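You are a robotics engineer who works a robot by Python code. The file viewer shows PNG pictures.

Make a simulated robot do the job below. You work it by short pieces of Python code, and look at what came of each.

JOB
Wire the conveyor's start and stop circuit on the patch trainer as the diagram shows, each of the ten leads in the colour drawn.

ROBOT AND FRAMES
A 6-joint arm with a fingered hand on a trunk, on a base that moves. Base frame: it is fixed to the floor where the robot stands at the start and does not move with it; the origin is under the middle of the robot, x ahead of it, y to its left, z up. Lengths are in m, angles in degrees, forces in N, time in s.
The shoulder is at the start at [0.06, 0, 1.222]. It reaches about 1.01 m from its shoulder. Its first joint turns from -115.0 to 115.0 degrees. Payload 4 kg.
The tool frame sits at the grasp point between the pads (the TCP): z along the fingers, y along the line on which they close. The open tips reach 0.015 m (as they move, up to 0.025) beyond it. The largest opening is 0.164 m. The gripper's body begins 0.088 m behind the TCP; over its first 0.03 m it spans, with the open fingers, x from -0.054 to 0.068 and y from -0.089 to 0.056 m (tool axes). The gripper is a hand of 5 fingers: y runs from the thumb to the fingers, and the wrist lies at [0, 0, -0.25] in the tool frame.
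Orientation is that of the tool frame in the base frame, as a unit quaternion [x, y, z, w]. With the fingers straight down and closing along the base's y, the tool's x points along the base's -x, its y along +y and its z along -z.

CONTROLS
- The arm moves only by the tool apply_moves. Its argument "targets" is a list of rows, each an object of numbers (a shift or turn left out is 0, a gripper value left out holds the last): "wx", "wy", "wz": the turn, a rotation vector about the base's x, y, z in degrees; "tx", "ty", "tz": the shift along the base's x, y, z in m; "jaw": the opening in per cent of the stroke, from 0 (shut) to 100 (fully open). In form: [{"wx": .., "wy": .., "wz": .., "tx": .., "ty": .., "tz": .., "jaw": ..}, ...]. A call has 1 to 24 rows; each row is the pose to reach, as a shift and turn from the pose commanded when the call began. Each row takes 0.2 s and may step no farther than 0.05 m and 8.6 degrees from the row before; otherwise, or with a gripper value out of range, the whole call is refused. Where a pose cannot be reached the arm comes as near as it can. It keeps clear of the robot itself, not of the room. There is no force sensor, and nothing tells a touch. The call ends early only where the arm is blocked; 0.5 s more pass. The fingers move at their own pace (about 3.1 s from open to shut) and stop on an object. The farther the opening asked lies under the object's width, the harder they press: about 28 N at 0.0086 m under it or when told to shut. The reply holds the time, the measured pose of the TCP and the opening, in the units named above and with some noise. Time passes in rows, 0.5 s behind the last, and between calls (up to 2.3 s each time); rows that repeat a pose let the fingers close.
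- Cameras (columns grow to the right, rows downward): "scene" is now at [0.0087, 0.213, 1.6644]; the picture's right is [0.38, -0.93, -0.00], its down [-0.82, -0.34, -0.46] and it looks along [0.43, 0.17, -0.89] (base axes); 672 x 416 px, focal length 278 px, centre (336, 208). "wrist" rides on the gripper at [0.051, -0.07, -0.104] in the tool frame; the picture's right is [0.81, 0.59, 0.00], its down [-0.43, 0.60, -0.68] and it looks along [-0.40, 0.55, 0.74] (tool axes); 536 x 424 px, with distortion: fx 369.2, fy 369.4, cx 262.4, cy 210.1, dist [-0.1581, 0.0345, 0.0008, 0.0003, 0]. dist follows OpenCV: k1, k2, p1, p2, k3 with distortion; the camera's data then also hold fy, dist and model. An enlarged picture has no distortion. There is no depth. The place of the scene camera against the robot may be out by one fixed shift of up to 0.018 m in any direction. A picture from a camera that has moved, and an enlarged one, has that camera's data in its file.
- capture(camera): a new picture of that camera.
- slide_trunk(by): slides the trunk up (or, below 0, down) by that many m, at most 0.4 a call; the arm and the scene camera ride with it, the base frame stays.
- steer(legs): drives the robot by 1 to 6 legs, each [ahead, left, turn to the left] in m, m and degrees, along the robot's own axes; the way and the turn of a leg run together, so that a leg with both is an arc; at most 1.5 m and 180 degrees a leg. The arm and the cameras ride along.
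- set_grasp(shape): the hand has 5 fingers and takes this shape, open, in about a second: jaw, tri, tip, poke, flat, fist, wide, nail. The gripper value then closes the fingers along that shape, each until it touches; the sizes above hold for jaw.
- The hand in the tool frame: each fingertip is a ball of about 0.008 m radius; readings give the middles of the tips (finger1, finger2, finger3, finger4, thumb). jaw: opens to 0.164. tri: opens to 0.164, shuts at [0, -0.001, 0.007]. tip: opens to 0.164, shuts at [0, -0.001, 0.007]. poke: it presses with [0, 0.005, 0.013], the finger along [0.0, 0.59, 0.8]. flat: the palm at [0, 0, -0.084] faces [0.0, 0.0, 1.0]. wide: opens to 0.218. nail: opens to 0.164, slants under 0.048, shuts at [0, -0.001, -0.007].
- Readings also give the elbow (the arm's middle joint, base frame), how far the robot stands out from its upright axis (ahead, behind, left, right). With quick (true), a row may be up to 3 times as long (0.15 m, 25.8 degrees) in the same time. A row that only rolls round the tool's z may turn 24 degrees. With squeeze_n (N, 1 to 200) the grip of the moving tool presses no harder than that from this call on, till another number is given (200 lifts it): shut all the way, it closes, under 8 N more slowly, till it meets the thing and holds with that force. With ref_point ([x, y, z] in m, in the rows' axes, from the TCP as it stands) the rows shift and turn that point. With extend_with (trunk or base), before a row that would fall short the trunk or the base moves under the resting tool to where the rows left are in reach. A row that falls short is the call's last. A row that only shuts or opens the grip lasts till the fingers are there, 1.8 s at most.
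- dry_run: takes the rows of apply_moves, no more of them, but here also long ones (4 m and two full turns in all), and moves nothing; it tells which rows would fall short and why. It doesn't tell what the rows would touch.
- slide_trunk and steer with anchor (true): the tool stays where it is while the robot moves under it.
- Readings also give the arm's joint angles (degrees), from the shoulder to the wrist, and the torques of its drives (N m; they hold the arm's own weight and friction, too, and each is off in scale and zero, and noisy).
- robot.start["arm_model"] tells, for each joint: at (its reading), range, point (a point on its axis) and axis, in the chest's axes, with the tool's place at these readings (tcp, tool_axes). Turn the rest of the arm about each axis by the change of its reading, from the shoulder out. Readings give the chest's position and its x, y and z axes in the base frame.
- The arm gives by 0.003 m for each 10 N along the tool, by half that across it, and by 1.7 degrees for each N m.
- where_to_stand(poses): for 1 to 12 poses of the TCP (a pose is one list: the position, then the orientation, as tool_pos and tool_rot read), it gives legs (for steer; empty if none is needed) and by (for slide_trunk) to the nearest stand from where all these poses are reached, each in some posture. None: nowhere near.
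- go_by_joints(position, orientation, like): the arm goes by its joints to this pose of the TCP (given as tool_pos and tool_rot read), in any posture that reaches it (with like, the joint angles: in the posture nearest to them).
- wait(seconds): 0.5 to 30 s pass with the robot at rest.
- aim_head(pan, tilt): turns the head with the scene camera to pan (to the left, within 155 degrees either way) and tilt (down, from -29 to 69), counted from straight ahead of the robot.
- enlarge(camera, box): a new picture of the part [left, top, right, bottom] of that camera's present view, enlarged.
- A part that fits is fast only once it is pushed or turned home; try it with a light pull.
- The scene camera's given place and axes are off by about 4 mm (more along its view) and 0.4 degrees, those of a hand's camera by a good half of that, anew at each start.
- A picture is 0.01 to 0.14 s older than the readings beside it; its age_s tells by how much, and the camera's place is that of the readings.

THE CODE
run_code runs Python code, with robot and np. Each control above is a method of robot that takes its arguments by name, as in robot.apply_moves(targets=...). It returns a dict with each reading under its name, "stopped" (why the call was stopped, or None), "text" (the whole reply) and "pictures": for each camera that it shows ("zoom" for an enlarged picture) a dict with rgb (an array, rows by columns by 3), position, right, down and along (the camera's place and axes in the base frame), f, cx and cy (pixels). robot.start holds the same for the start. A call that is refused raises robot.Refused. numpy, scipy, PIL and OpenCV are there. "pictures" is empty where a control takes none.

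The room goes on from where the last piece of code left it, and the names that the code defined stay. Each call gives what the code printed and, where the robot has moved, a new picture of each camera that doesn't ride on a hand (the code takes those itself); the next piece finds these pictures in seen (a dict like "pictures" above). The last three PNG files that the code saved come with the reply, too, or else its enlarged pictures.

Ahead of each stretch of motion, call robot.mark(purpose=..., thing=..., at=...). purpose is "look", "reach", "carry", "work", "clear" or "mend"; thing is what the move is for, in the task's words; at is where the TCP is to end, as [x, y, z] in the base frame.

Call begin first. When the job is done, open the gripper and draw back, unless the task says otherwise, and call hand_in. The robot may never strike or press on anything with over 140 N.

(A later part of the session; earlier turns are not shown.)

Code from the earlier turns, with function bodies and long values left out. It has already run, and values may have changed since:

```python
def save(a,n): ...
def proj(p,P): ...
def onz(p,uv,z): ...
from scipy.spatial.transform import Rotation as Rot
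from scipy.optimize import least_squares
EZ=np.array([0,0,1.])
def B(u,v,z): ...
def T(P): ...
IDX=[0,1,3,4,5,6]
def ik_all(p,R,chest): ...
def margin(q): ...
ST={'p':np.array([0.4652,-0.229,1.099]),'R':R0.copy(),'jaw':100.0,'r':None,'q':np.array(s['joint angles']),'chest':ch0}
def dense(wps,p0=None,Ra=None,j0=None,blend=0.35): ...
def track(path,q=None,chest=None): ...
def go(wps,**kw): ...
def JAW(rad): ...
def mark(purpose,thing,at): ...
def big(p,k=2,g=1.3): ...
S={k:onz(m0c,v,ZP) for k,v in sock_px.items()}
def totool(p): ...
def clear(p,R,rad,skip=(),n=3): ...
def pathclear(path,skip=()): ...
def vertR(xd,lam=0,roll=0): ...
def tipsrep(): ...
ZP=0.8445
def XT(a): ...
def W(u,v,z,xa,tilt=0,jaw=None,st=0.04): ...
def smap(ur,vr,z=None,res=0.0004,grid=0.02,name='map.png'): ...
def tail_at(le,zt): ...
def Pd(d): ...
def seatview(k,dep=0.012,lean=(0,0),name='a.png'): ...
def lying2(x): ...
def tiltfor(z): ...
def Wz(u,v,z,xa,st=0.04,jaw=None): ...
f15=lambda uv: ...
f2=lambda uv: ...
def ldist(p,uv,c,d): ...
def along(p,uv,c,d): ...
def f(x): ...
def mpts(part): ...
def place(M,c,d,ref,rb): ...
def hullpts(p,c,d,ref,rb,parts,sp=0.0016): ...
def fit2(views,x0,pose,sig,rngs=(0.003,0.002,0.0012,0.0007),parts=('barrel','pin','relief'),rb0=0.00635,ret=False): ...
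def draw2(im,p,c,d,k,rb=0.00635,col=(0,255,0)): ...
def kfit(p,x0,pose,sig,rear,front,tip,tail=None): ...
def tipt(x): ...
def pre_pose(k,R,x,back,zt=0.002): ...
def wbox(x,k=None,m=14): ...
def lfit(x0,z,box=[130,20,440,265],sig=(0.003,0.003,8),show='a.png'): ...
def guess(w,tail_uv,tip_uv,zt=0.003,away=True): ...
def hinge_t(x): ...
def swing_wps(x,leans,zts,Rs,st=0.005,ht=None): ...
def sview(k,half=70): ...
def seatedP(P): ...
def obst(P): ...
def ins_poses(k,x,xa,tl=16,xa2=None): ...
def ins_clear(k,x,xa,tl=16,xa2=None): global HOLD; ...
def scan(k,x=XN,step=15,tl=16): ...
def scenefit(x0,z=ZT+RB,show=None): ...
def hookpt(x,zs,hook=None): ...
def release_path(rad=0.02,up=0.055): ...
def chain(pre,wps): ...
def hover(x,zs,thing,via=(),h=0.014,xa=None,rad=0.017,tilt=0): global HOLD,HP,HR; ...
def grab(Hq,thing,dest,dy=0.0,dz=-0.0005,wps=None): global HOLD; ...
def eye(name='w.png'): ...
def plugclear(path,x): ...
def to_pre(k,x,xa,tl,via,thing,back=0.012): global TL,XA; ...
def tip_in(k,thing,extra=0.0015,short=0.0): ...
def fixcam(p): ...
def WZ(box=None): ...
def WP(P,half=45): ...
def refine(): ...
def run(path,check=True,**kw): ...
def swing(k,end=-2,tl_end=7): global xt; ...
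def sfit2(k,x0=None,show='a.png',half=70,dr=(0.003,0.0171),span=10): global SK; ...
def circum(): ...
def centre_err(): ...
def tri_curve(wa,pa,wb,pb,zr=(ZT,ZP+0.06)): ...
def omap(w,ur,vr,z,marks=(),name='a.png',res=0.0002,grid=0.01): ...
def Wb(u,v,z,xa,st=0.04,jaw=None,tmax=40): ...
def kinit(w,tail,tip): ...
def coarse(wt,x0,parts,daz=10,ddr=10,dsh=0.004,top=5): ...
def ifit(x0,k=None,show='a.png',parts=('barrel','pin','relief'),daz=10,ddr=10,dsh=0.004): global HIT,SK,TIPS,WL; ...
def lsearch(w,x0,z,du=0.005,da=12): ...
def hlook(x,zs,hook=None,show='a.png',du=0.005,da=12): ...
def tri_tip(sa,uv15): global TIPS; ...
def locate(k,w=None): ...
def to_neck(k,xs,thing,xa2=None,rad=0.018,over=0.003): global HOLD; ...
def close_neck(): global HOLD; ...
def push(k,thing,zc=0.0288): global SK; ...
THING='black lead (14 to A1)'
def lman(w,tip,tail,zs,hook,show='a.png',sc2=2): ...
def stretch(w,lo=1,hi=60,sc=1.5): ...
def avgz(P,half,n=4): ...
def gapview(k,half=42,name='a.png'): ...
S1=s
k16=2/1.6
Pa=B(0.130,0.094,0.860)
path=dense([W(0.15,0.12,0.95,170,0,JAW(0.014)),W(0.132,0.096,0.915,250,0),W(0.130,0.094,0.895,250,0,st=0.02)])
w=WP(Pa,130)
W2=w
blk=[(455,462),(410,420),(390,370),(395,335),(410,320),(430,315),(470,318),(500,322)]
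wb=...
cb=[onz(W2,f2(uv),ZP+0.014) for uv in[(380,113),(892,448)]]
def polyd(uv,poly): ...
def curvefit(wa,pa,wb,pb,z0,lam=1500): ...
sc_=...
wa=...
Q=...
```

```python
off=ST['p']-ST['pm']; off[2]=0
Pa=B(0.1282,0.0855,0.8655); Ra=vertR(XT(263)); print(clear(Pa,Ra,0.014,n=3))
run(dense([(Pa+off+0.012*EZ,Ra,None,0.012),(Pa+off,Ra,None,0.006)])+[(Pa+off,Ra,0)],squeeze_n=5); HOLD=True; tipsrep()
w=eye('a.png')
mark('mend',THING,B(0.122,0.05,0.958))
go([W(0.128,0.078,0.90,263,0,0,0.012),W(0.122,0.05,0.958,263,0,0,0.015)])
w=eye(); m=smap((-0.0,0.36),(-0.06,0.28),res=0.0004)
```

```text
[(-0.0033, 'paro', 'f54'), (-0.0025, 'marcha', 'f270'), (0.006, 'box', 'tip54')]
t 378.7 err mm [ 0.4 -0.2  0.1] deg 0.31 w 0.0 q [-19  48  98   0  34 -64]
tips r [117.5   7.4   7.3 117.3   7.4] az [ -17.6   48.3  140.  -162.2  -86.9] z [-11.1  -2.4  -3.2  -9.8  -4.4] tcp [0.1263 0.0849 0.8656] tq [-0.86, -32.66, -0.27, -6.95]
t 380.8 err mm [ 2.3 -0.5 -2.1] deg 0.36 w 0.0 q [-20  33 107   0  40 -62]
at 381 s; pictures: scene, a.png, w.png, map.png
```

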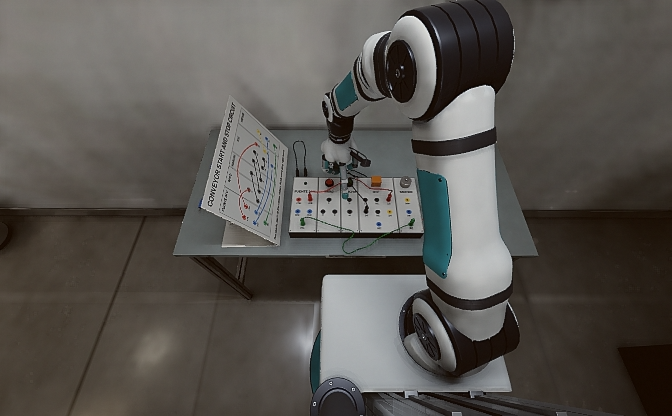

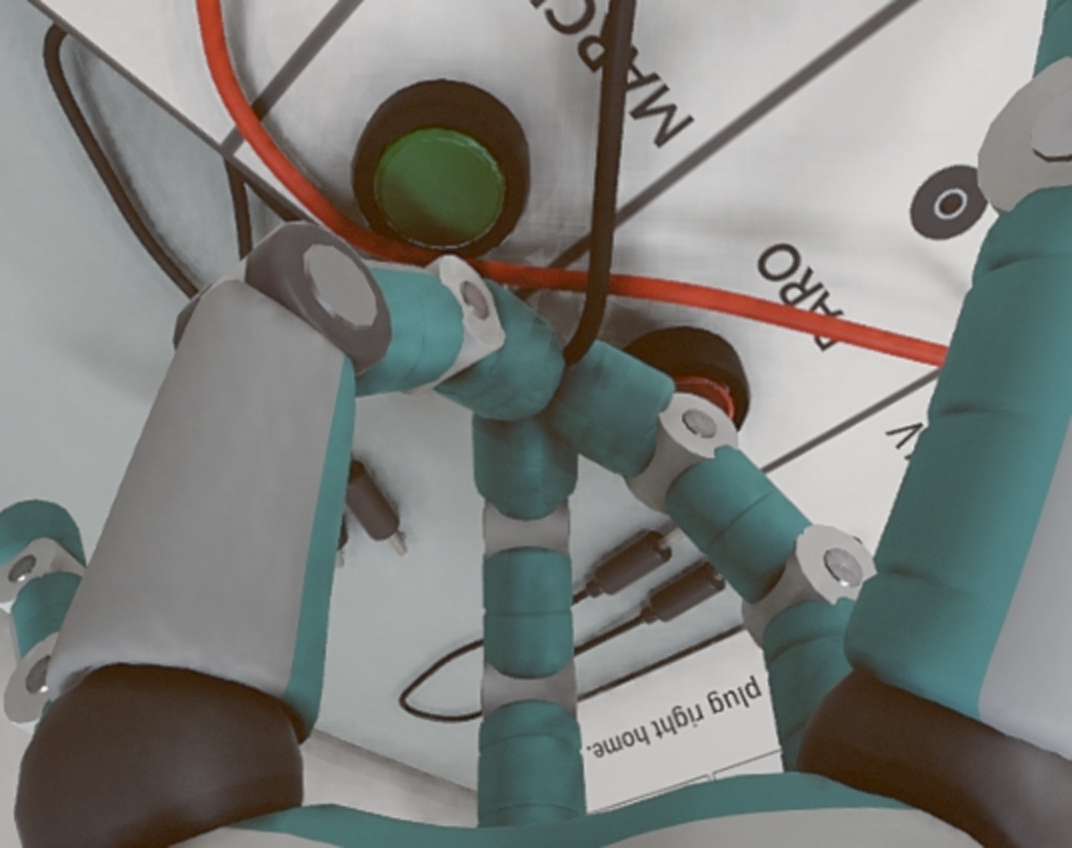

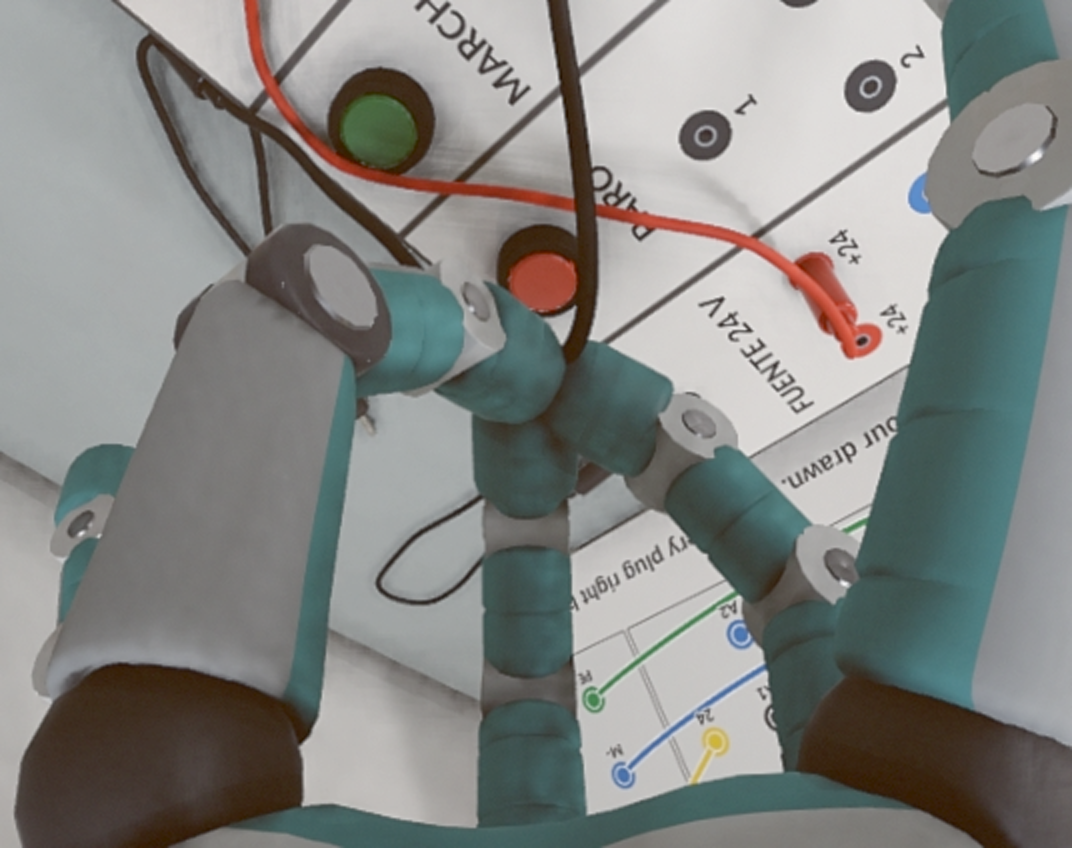

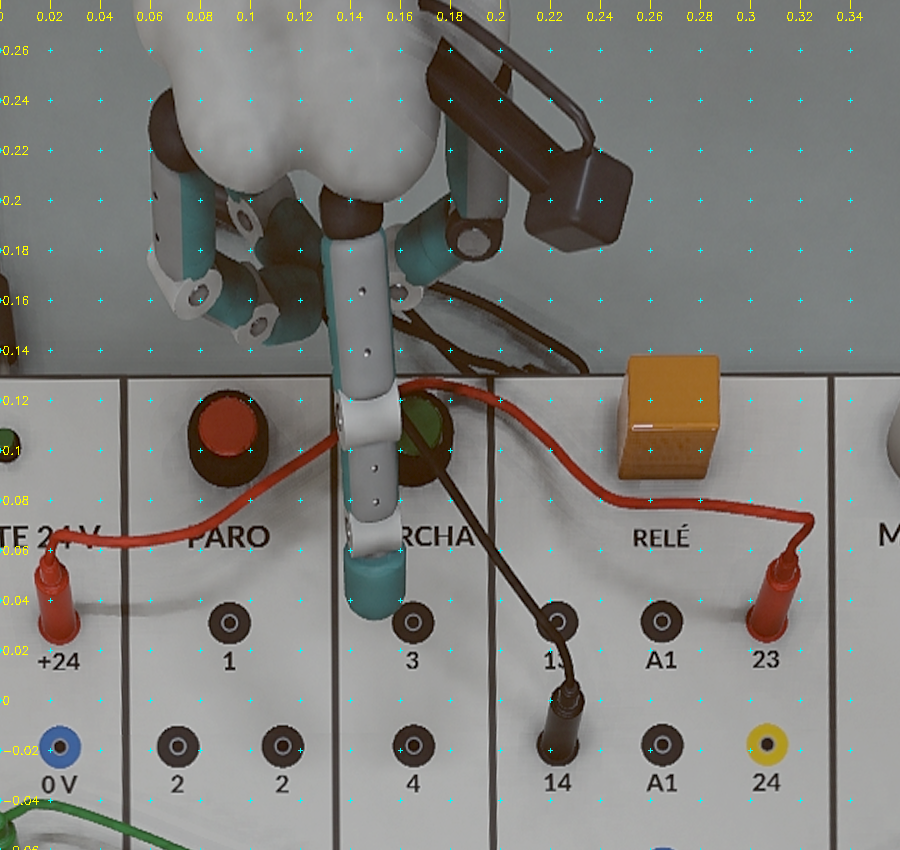

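```python
mark('mend',THING,B(0.118,-0.005,0.99))
go([W(0.118,0.025,0.977,263,0,0,0.012),W(0.118,-0.005,0.99,263,0,0,0.012)])
w=eye(); m=smap((-0.0,0.36),(-0.06,0.28),res=0.0004)
```

```text
t 382.7 err mm [ 2.5  0.1 -0.1] deg 0.35 w 0.0 q [-23  24 116   0  40 -60]
at 383 s; pictures: scene, w.png, map.png
```

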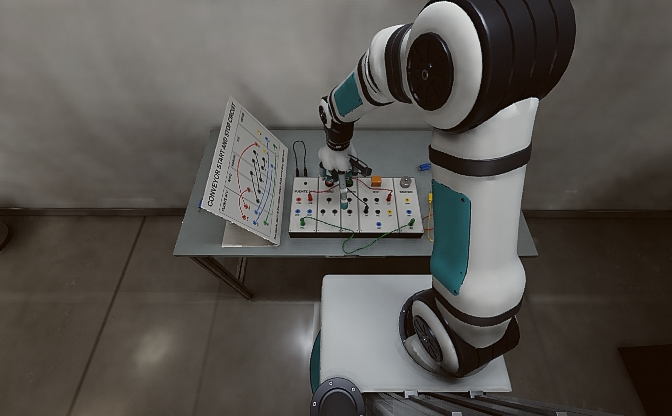

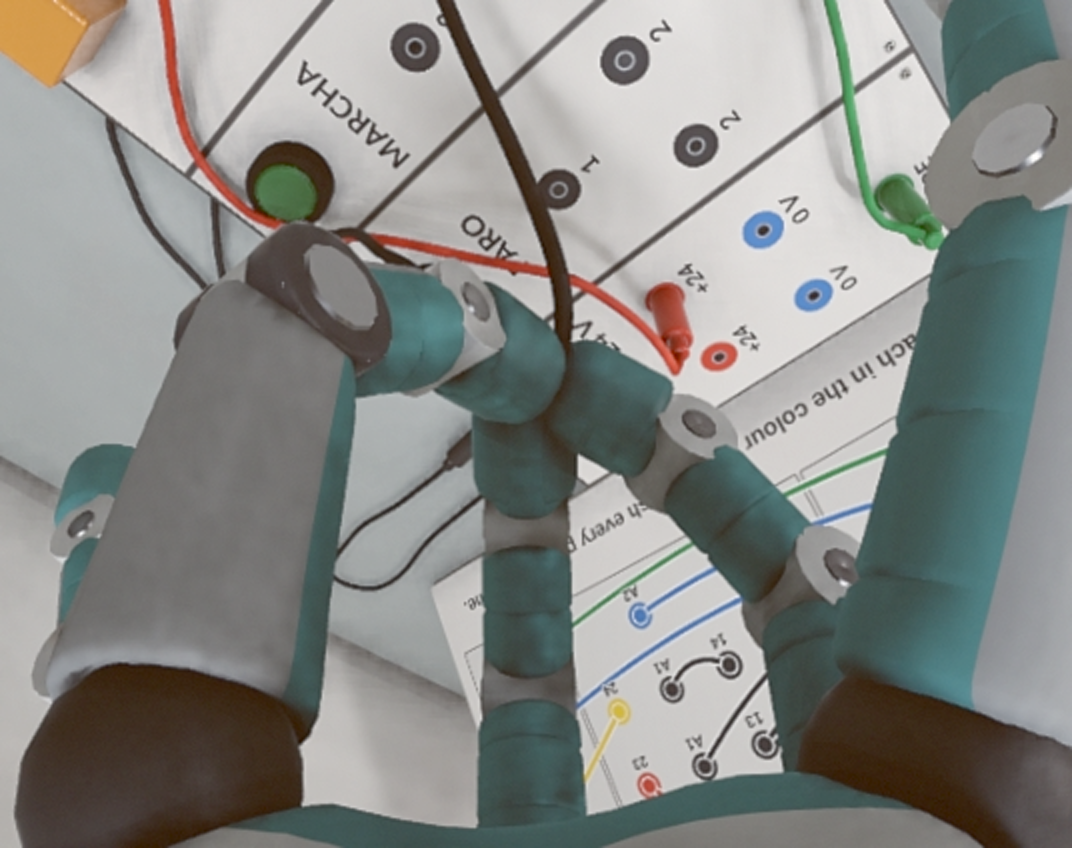

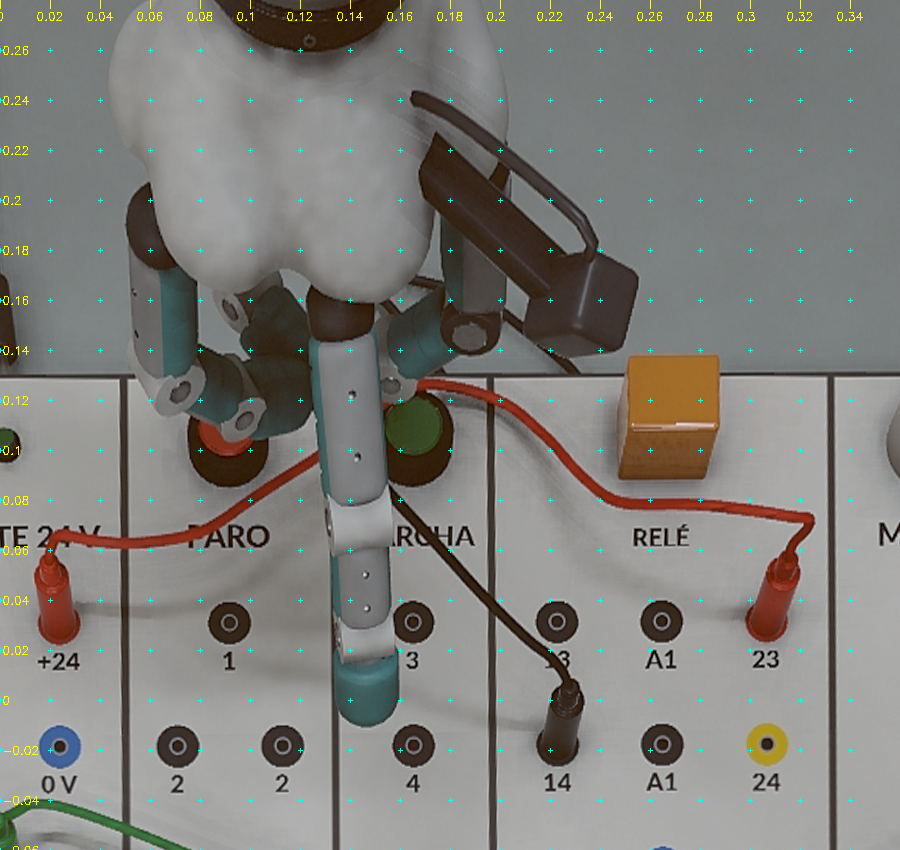

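```python
mark('mend',THING,B(0.118,-0.075,0.988))
go([W(0.12,-0.04,0.997,263,0,0,0.012),W(0.118,-0.075,0.988,263,0,0,0.012)])
w=eye(); m=smap((-0.0,0.36),(-0.06,0.28),res=0.0004)
```

```text
t 384.4 err mm [ 2.2 -0.8 -0.2] deg 0.33 w 0.0 q [-27  17 128   0  36 -56]
at 384 s; pictures: scene, w.png, map.png
```

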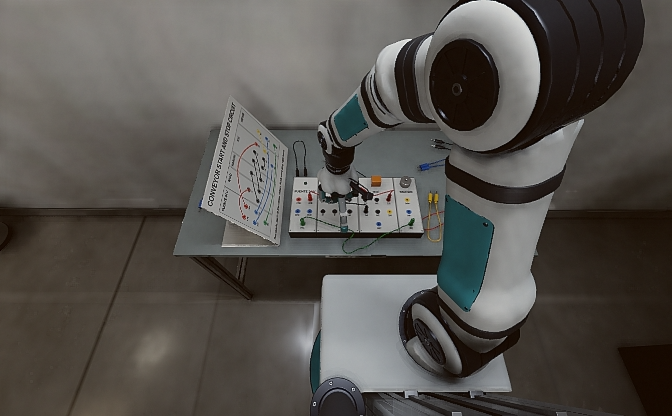

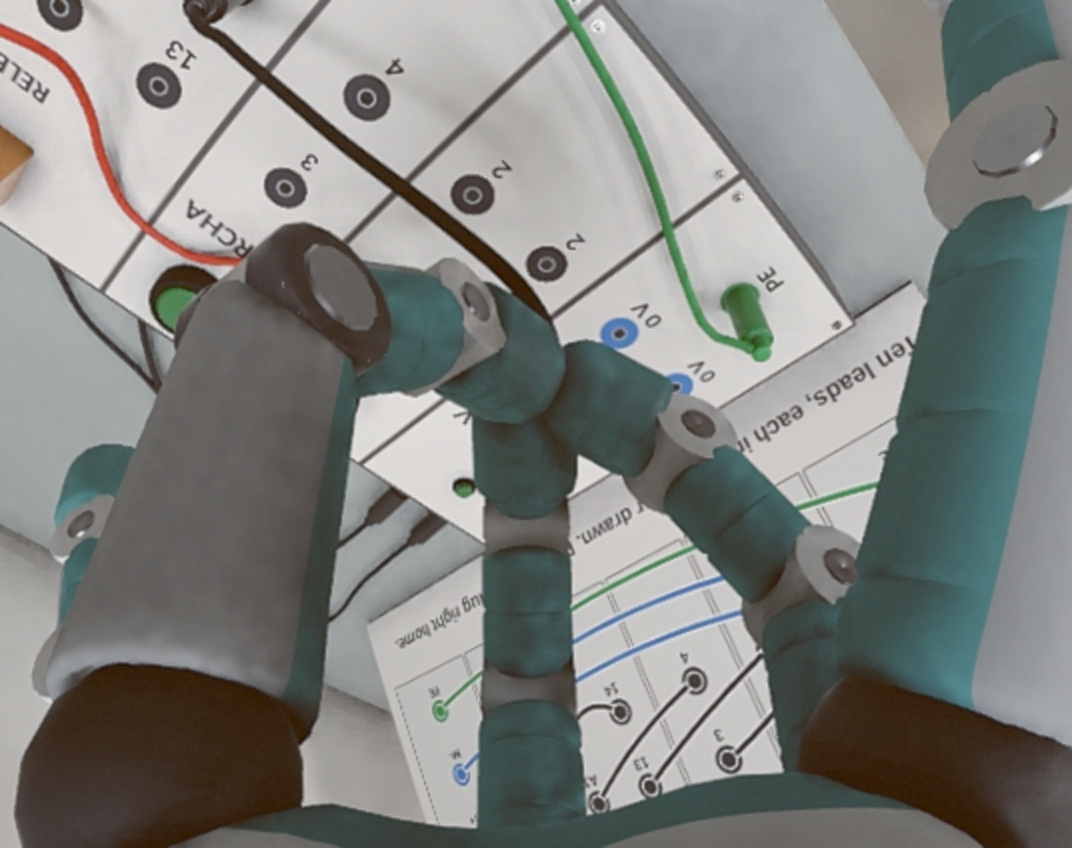

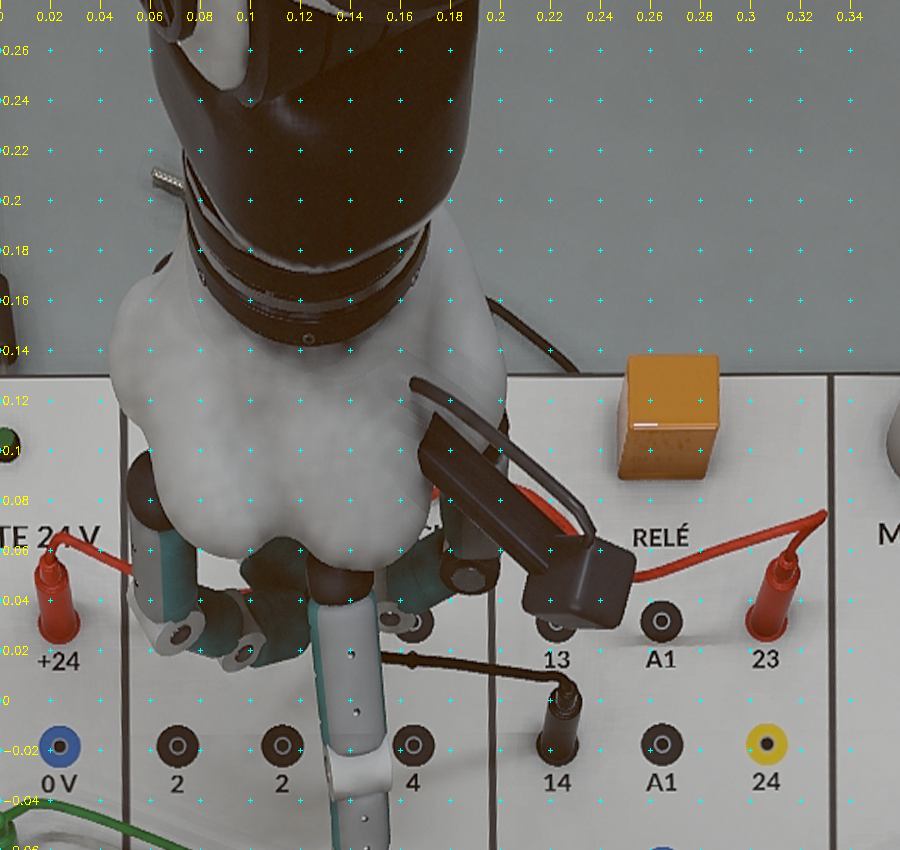

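```python
path=dense([W(0.115,-0.097,0.955,263,24,0,0.02)]); print(pathclear(path),track(path)[1:],np.round(track(path)[0][-1][IDX]))
mark('mend',THING,path[-1][0]); run(path)
w=eye(); m=smap((-0.0,0.36),(-0.06,0.28),res=0.0004)
```

```text
[((0.0847, 'box', 'tip-18'), 3), ((0.0965, 'box', 'tip-18'), 2)] (np.float64(11.13893305013438), np.float64(-0.9978565218591484)) [-29.  13. 148.  -0.  -5. -54.]
Traceback (most recent call last):
  File "code211", line 2, in <module>
    mark('mend',THING,path[-1][0]); run(path)
                                    ~~~^^^^^^
  File "code145", line 21, in run
    if qs is None or mg<1 or mx>40: raise RuntimeError('path bad %s %s'%(mx,mg))
                                    ^^^^^^^^^^^^^^^^^^^^^^^^^^^^^^^^^^^^^^^^^^^^
RuntimeError: path bad 11.13893305013438 -0.9978565218591484
at 384 s; pictures: none, as the robot has not moved
```

```python
w0=totool(WZ())
def pix(p,R,Ps): return np.round(2*proj(w0,np.array([R.T@(P-p) for P in Ps]))).astype(int).tolist()
Ps=[B(0.13,0.035,0.862),B(0.135,0.075,0.85)]
print(pix(ST['pm'],ST['Rm'],Ps))
for xa in (225,245,263,280):
  for td,tl in((90,0),(90,15),(60,20),(40,25),(120,18)):
    p=B(0.115,-0.097,0.955); R=Rot.from_rotvec(-np.cross(EZ,XT(td))*np.radians(tl)).as_matrix()@vertR(XT(xa))
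    print(xa,td,tl,pix(p,R,Ps),round(max([margin(q) for q in ik_all(p,R,ST['chest'])]+[-99])),clear(p,R,0.008,n=1))
```

```text
[[298, 311], [240, 343]]
225 90 0 [[439, 480], [422, 519]] 16 [(0.0615, 'plug 14', 'tip198')]
225 90 15 [[451, 375], [436, 403]] 7 [(0.0723, 'plug 14', 'tip198')]
225 60 20 [[501, 363], [488, 388]] 10 [(0.0838, 'box', 'tip-18')]
225 40 25 [[543, 380], [531, 406]] 15 [(0.0803, 'box', 'tip-18')]
225 120 18 [[408, 373], [392, 401]] 3 [(0.0602, 'plug 14', 'tip198')]
245 90 0 [[326, 444], [291, 478]] 16 [(0.0679, 'plug 14', 'tip198')]
245 90 15 [[365, 342], [334, 365]] 7 [(0.084, 'plug 14', 'tip198')]
245 60 20 [[418, 344], [389, 364]] 10 [(0.092, 'box', 'tip-18')]
245 40 25 [[454, 372], [427, 393]] 15 [(0.0872, 'plug PEL', 'f54')]
245 120 18 [[324, 328], [290, 351]] 3 [(0.0757, 'plug 14', 'tip198')]
263 90 0 [[231, 386], [177, 412]] 16 [(0.0851, 'plug 14', 'tip198')]
263 90 15 [[297, 292], [250, 305]] 7 [(0.0947, 'box', 'tip54')]
263 60 20 [[349, 307], [306, 319]] 10 [(0.0936, 'box', 'tip54')]
263 40 25 [[378, 344], [337, 357]] 15 [(0.0928, 'box', 'tip54')]
263 120 18 [[259, 265], [209, 279]] 3 [(0.0935, 'box', 'tip-18')]
280 90 0 [[153, 307], [80, 320]] 16 [(0.0955, 'box', 'tip54')]
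280 90 15 [[244, 226], [183, 227]] 7 [(0.0932, 'box', 'tip-18')]
280 60 20 [[293, 255], [237, 256]] 10 [(0.0933, 'box', 'tip54')]
280 40 25 [[312, 300], [259, 302]] 15 [(0.0928, 'box', 'tip54')]
280 120 18 [[213, 188], [148, 188]] 3 [(0.0864, 'box', 'tip-18')]
at 384 s; pictures: none, as the robot has not moved
```

```python
def TR(xa,td,tl): return Rot.from_rotvec(-np.cross(EZ,XT(td))*np.radians(tl)).as_matrix()@vertR(XT(xa))
path=dense([(B(0.115,-0.097,0.955),TR(284,100,14),0,0.02)]); print(pathclear(path),track(path)[1:])
mark('mend',THING,path[-1][0]); run(path)
w=eye(); m=smap((-0.0,0.36),(-0.06,0.28),res=0.0004)
```

```text
[((0.0919, 'box', 'tip-18'), 3), ((0.102, 'box', 'tip54'), 2)] (np.float64(11.819290233978137), np.float64(6.28302138437931))
t 385.6 err mm [1.3 1.8 0.5] deg 0.52 w 0.0 q [-32  15 141 -24  12 -48]
at 386 s; pictures: scene, w.png, map.png
```

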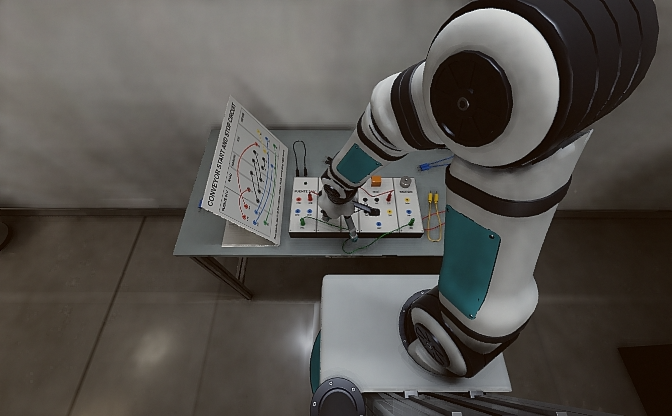

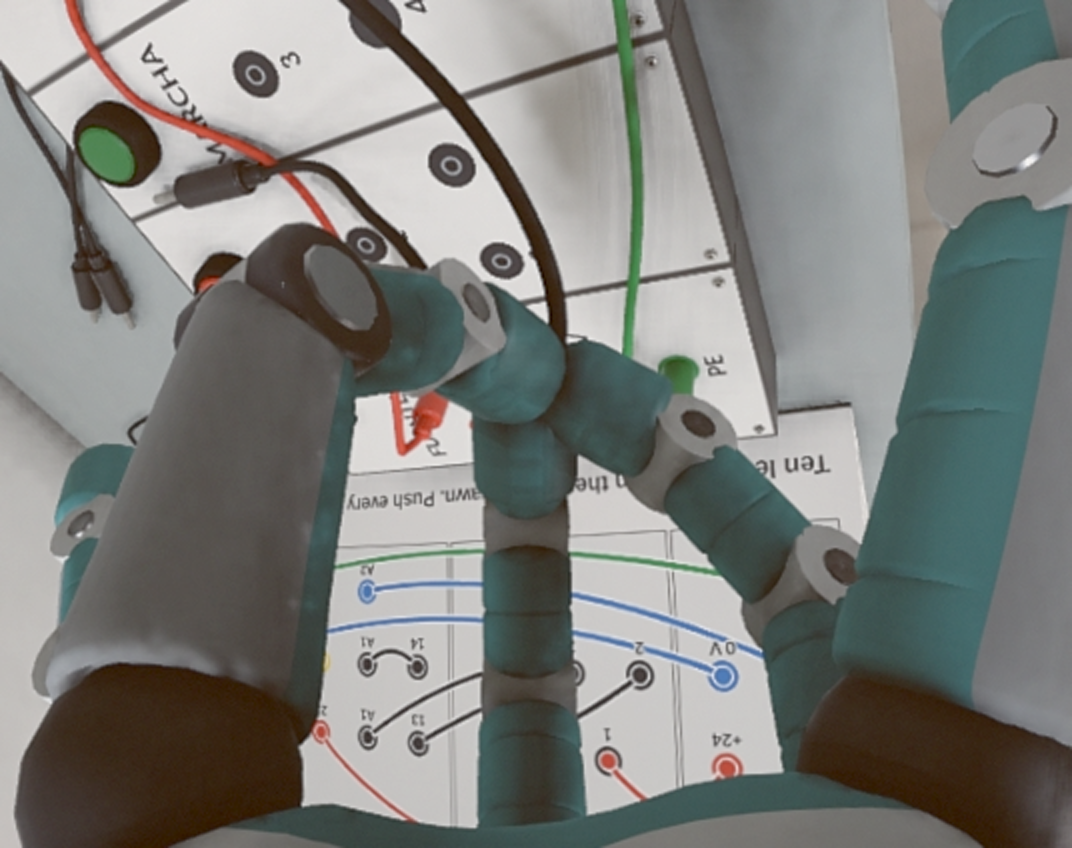

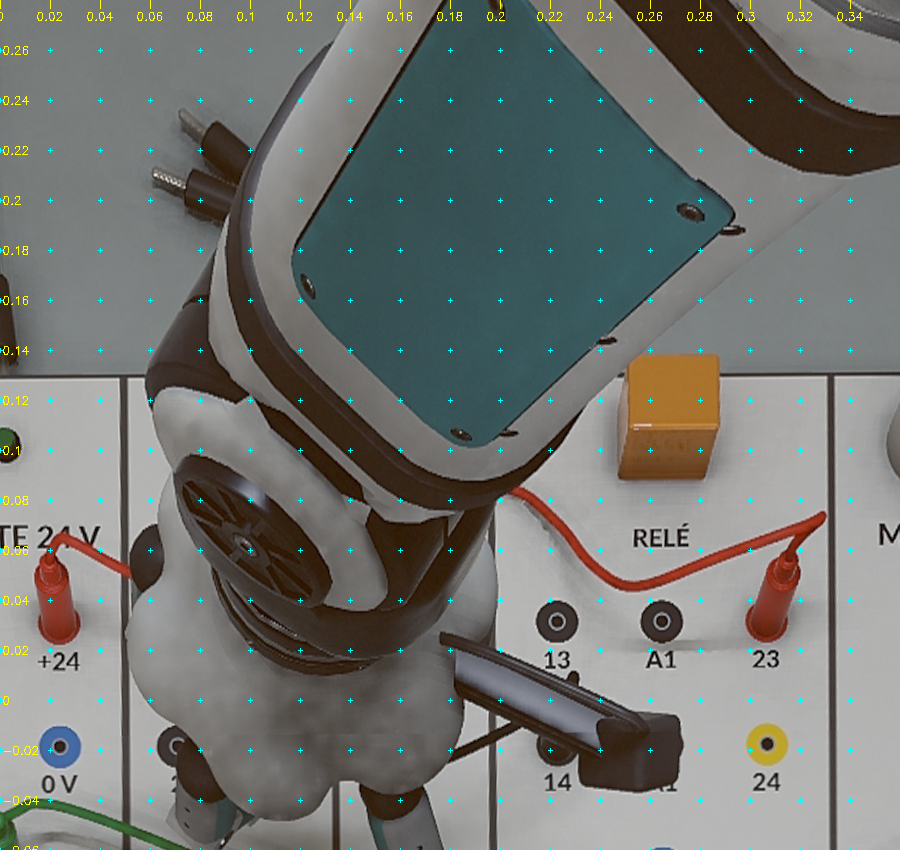

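```python
R1=TR(270,100,4); p1=B(0.125,-0.122,0.878)
path=dense([(B(0.12,-0.113,0.92),TR(277,100,9),0,0.016),(p1,R1,0,0.012)]); print(pathclear(path),track(path)[1:])
mark('mend',THING,p1); run(path+[(p1,R1,JAW(0.017))]); HOLD=False
path=dense([(p1+0.03*EZ,R1,None,0.015),W(0.13,-0.09,0.96,250,0)]); print(pathclear(path),track(path)[1:])
mark('clear',THING,path[-1][0]); run(path)
w=eye()
```

```text
[((0.0185, 'box', 'tip270'), 6), ((0.0284, 'box', 'tip270'), 5)] (np.float64(3.011532990351043), np.float64(6.782690614398632))
t 388.1 err mm [3.7 0.  0. ] deg 0.25 w 0.0183 q [-30  29 137  -8  11 -52]
[((0.0323, 'box', 'tip270'), 0), ((0.0467, 'box', 'tip270'), 1)] (np.float64(5.235634190242454), np.float64(9.846462598566802))
t 389.9 err mm [ 1.  -2.4  0.4] deg 0.28 w 0.0183 q [-26  18 132   0  30 -43]
at 390 s; pictures: scene, w.png
```

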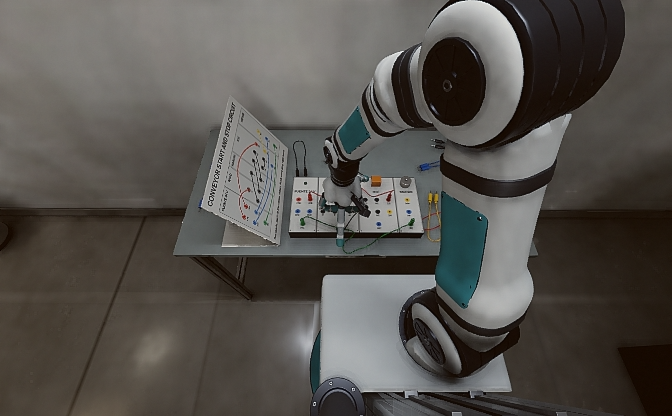

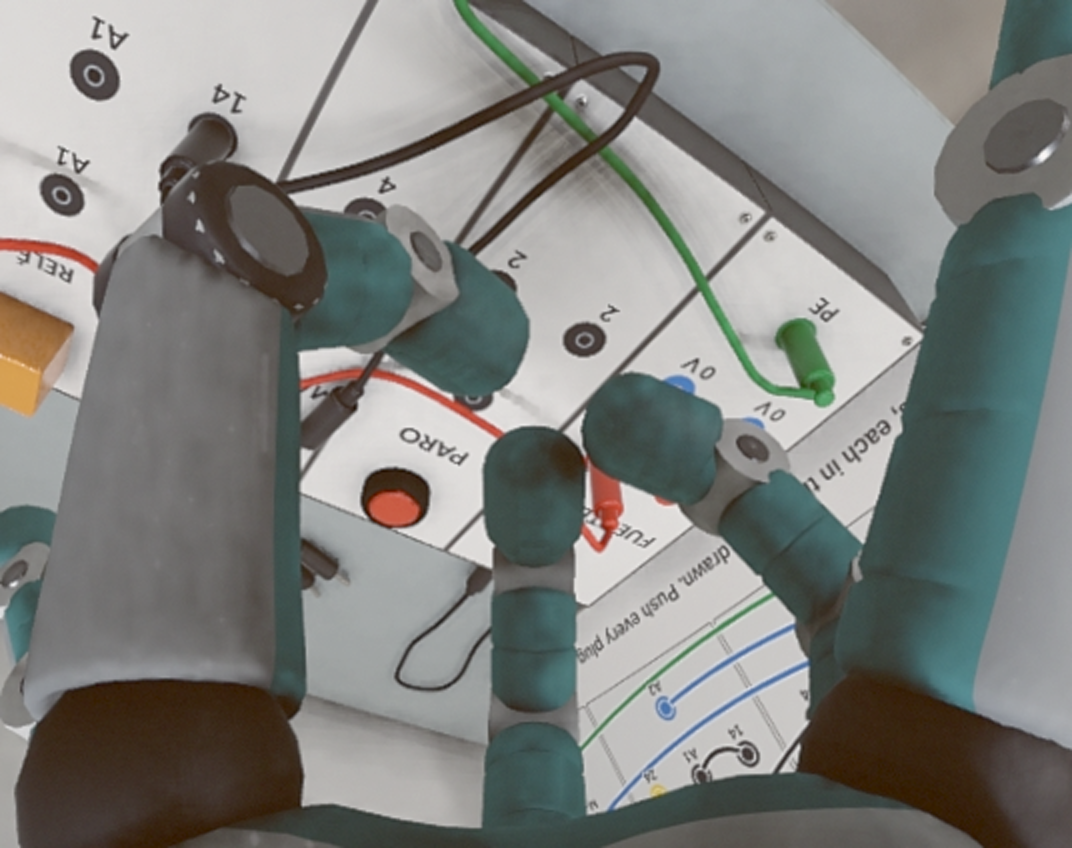

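```python
W_prev=WZ()
for uv in [(345,400),(310,440),(378,357),(475,250),(600,145),(655,68)]: print(uv,np.round(T(onz(W_prev,f2(uv),ZP+0.006)),4))
xg=np.array([0.135,0.060,88.])
hover(xg,ZP,THING,via=[W(0.133,-0.02,0.945,130,0)],h=0.03,xa=88,rad=0.016)
w=eye(); W1=WZ()
```

```text
(345, 400) [0.1347 0.03   0.8505]
(310, 440) [0.1377 0.0582 0.8505]
(378, 357) [0.1333 0.0038 0.8505]
(475, 250) [ 0.1269 -0.054   0.8505]
(600, 145) [ 0.1149 -0.1056  0.8505]
(655, 68) [ 0.1161 -0.133   0.8505]
23 [((0.018, 'box', 'tip54'), 22), ((0.0356, 'box', 'tip54'), 21)] [(0.0156, 'paro', 'f-18'), (0.0163, 'marcha', 'f54'), (0.0255, 'plug 14', 'f126')]
t 395.0 err mm [ 0.1 -0.1 -1.1] deg 0.36 w 0.0162 q [-21  39 113   0  28 113]
at 395 s; pictures: scene, w.png
```

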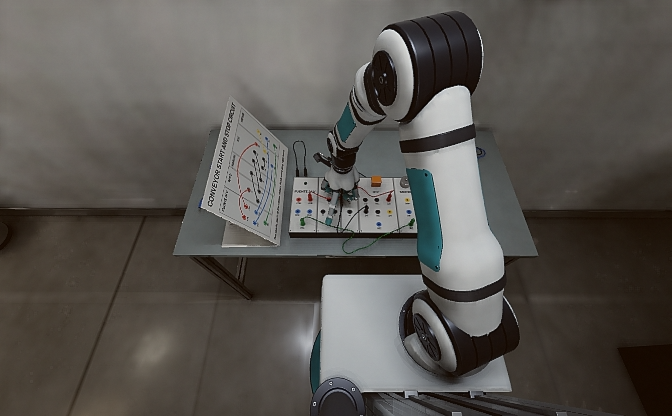

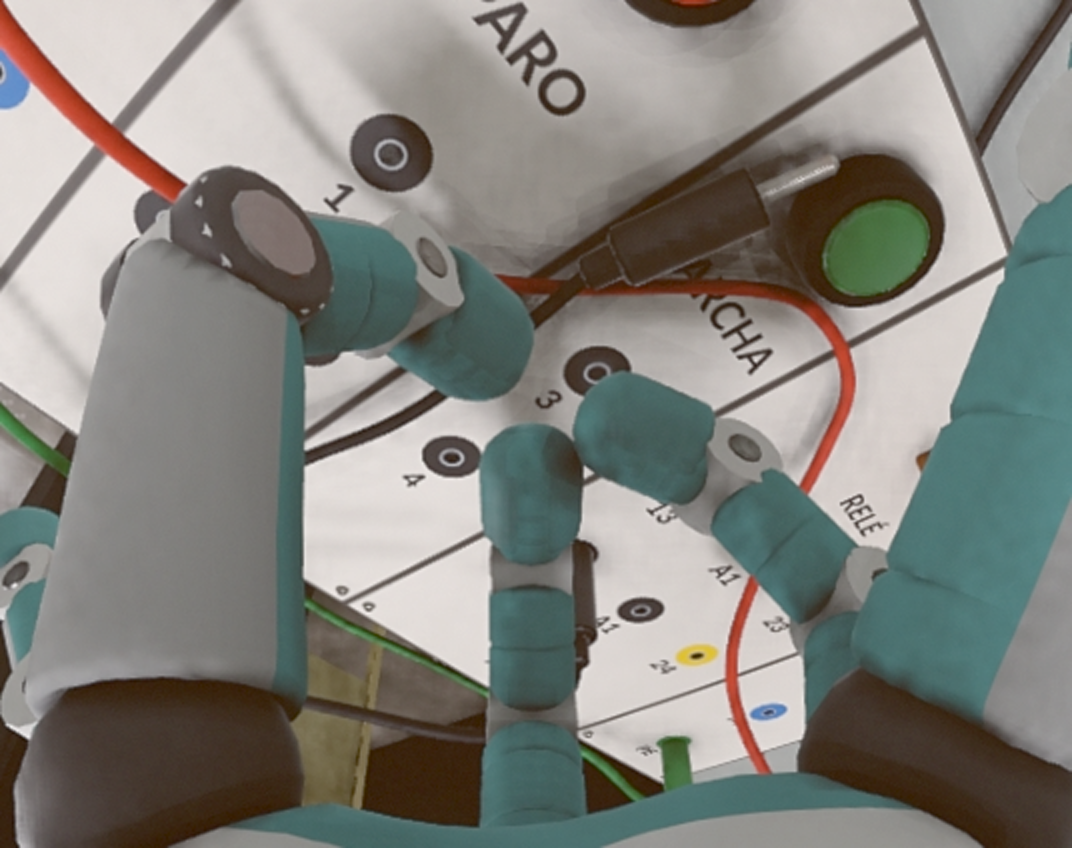

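```python
xg,Hq=lman(W1,(836,164),(586,274),ZP,0.035)
Q=tri_curve(W1,[(575,287),(555,305),(537,322),(440,398),(400,418),(350,442)],W_prev,[(352,388),(378,357),(425,302),(475,250),(540,190),(600,145)],zr=(ZP,ZP+0.03))
Q=tri_curve(W1,[(505,284),(545,287)],W_prev,[(303,383),(340,375),(380,373),(420,385),(460,408),(497,435)],zr=(ZP,ZP+0.04))
print(np.round(T(Hq),4))
```

```text
len 52.5
plug [ 0.1368  0.045  80.5786] [ 0.1368  0.0448 81.125 ] sc 0.49 hook in tool [-14.7  -3.6  29. ] rear in tool [20.1  0.3 25.5]
(575, 287) [0.1345 0.0192 0.8505] 0.3
(555, 305) [0.1348 0.0138 0.852 ] 0.3
(537, 322) [0.1348 0.009  0.854 ] 0.1
(440, 398) [ 0.1343 -0.0173  0.86  ] 0.4
(400, 418) [ 0.1334 -0.0287  0.8595] 0.5
(350, 442) [ 0.1313 -0.0429  0.86  ] 0.5
(505, 284) [0.1246 0.0086 0.8515] 0.3
(545, 287) [0.1315 0.0137 0.849 ] 0.3
[ 0.129  -0.0049  0.8475]
at 395 s; pictures: a.png
```

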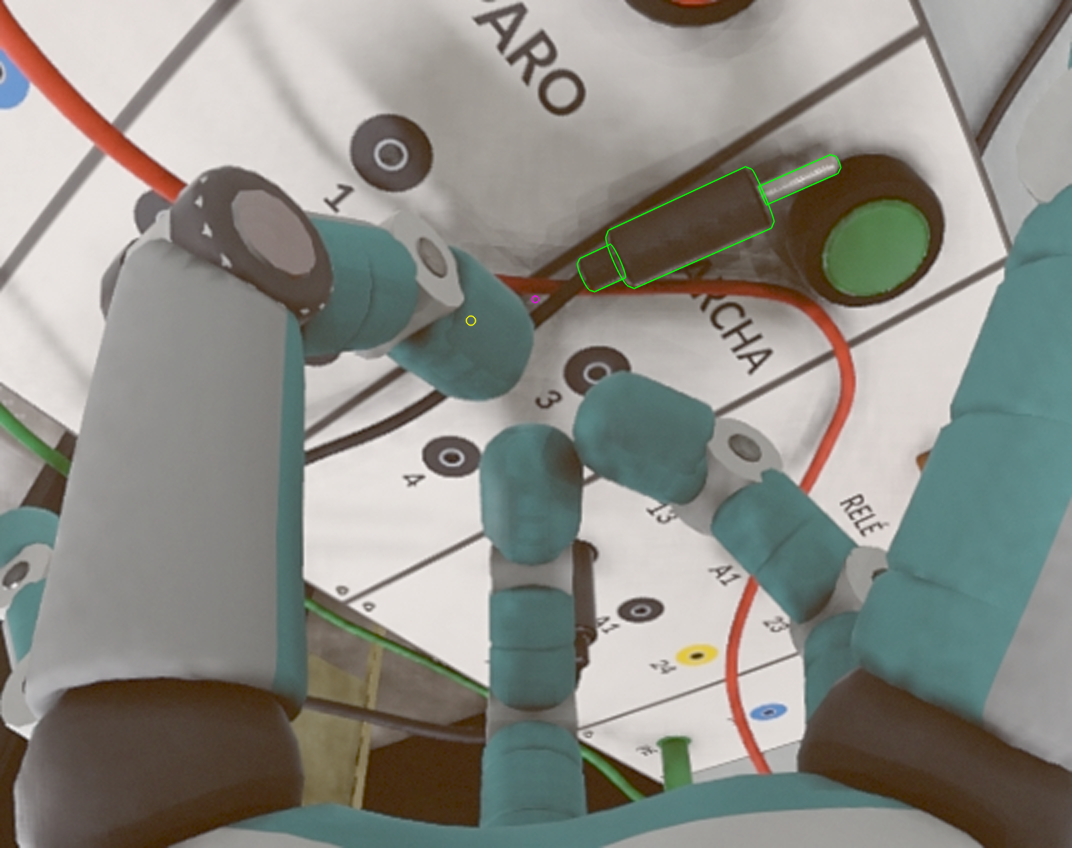

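```python
Hq=B(0.1346,-0.005,0.8558); R0=vertR(XT(92)); off=ST['p']-ST['pm']; off[2]=0; p0=Hq+off
mark('reach',THING,p0)
run(dense([(p0+0.010*EZ,R0,None,0.01),(p0,R0,None,0.005)])+[(p0,R0,0)],squeeze_n=5); HOLD=True; tipsrep()
mark('carry',THING,S['A1B']+0.045*EZ)
go([(p0+0.012*EZ,R0,0,0.006),(p0+0.04*EZ,R0,0,0.016),W(0.16,-0.03,0.945,80,0,0,0.025)])
w=eye()
```

```text
t 397.4 err mm [ 1.1  0.4 -0.8] deg 0.22 w 0.0 q [-21  41 115   0  24 109]
tips r [115.7   7.6   6.9 118.1   5.9] az [ -18.1   42.3  146.8 -162.6  -80.2] z [ -8.5  -1.3  -4.  -10.8  -4.8] tcp [ 0.1356 -0.0045  0.855 ] tq [-0.67, -29.12, -0.12, -5.3]
t 400.2 err mm [-0.4 -0.9 -1.2] deg 0.21 w 0.0 q [-20  25 124   0  31 120]
at 402 s; pictures: scene, w.png
```

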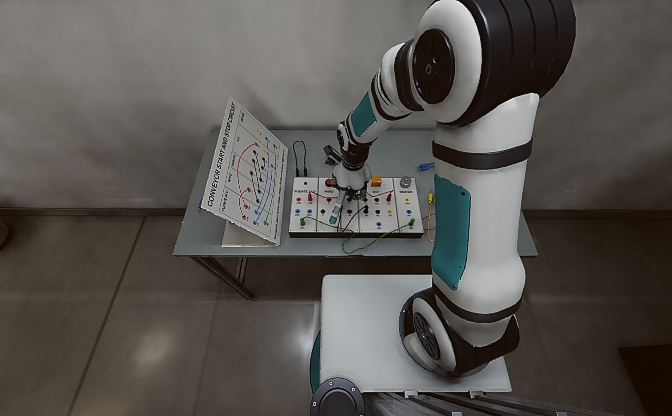

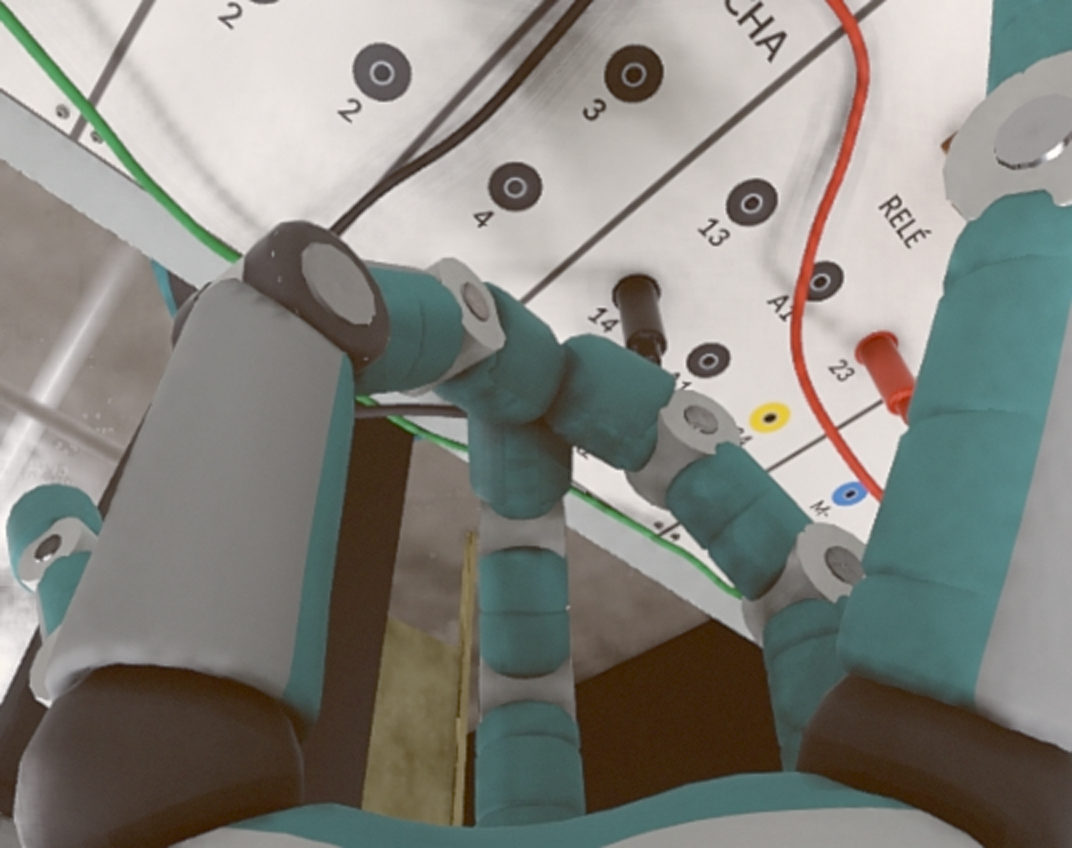

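```python
W_prev=WZ(); HOLD=False
path=dense([W(0.137,-0.006,0.90,90,0,JAW(0.016),0.025),W(0.135,-0.003,0.878,90,0,None,0.015)])
mark('mend',THING,B(0.135,-0.005,0.852)); run(path)
w=eye(); W1=WZ(); tipsrep()
```

```text
t 405.4 err mm [ 1.   1.1 -0.3] deg 0.39 w 0.0165 q [-21  38 116   0  26 111]
tips r [119.3  15.9  15.9 112.8  15.5] az [ -18.2   56.5  125.3 -162.   -88.5] z [-10.5  -7.2  -7.8  -5.6  -7.2] tcp [ 0.136  -0.0019  0.8777] tq [-0.38, -28.86, -0.28, -5.69]
at 405 s; pictures: scene, w.png
```

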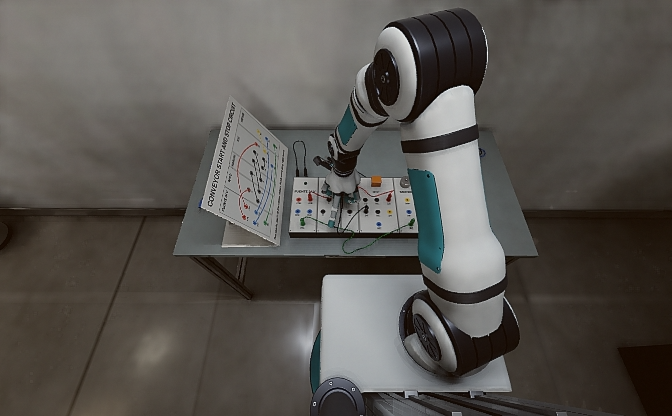

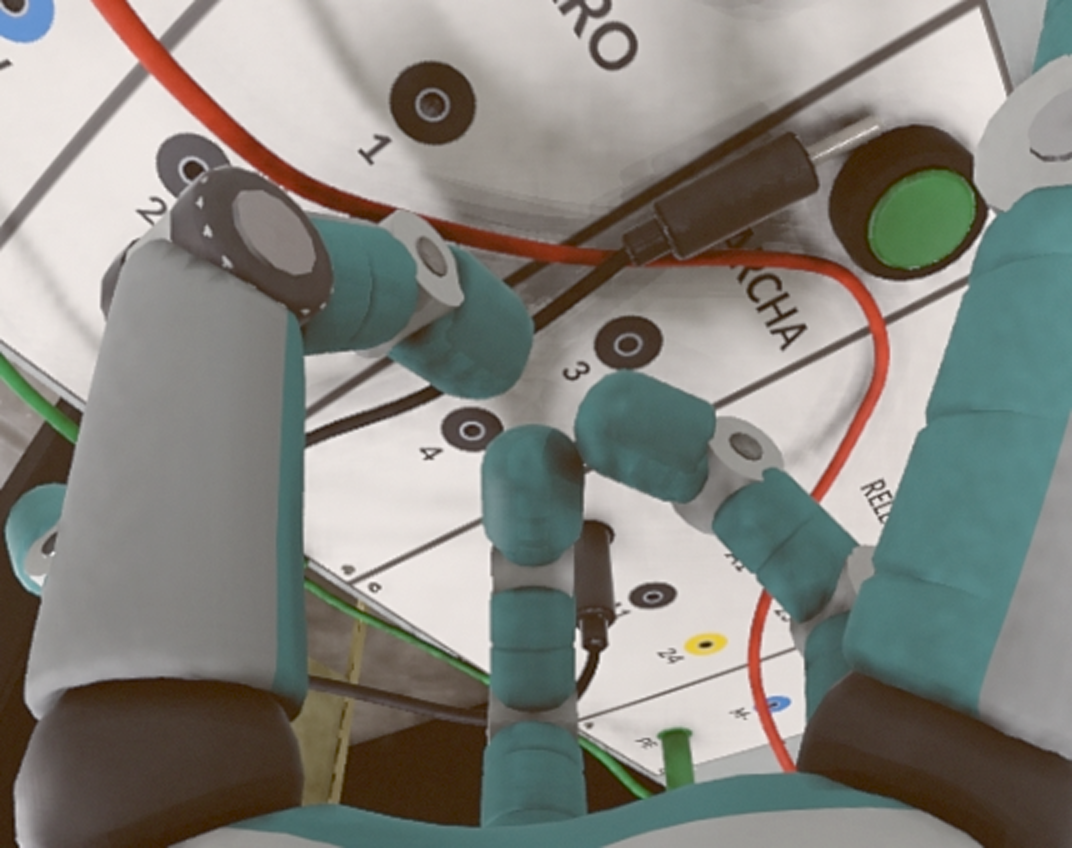

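```python
xg,Hq=lman(W1,(881,124),(630,250),ZP,0.035,show=None)
Q=tri_curve(W1,[(615,262),(580,287),(540,322),(430,394),(380,413),(320,437)],W_prev,[(585,2),(540,55),(495,108),(455,140),(420,162),(380,190),(340,230)],zr=(ZP,ZP+0.03))
print(np.round(T(W1['position']),3),np.round(T(W_prev['position']),3))
for z in (0.850,0.853,0.856): print(z,[np.round(T(onz(W1,f2(uv),z))[:2],4).tolist() for uv in[(615,262),(580,287),(540,322),(430,394)]])
```

```text
len 52.9
plug [ 0.1382  0.0439 85.9304] [ 0.1383  0.0439 86.6962] sc 0.55 hook in tool [-4.5 -0.6 30.2] rear in tool [30.4  1.2 26.9]
(615, 262) [0.1405 0.0161 0.845 ] 11.9
(580, 287) [0.136  0.0094 0.8545] 0.3
(540, 322) [ 0.136  -0.0006  0.8585] 0.1
(430, 394) [ 0.1359 -0.0298  0.861 ] 0.3
(380, 413) [ 0.1334 -0.0425  0.861 ] 0.2
(320, 437) [ 0.1295 -0.0573  0.863 ] 0.1
[0.064 0.048 0.982] [0.097 0.031 1.048]
0.85 [[0.1377, 0.0173], [0.1386, 0.0081], [0.1409, -0.0039], [0.1424, -0.0369]]
0.853 [[0.136, 0.018], [0.1369, 0.009], [0.1392, -0.0027], [0.1406, -0.0349]]
0.856 [[0.1344, 0.0187], [0.1352, 0.0099], [0.1374, -0.0015], [0.1389, -0.033]]
at 405 s; pictures: none, as the robot has not moved
```

```python
Hq=B(0.1365,-0.0065,0.8490); R0=vertR(XT(88)); off=ST['p']-ST['pm']; off[2]=0; p0=Hq+off
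run(dense([(p0+0.010*EZ,R0,None,0.01),(p0,R0,None,0.005)])+[(p0,R0,0)],squeeze_n=5); HOLD=True; tipsrep()
w=eye('a.png')
```

```text
t 407.8 err mm [0.7 0.8 0.2] deg 0.45 w 0.0002 q [-21  42 115   0  23 114]
tips r [117.9   7.3   6.7 113.4   7.4] az [ -18.3   44.4  144.7 -162.3  -92.3] z [-11.6  -3.   -3.   -8.1  -4.2] tcp [ 0.1362 -0.0069  0.8492] tq [-0.81, -27.79, -0.26, -5.16]
at 409 s; pictures: scene, a.png
```

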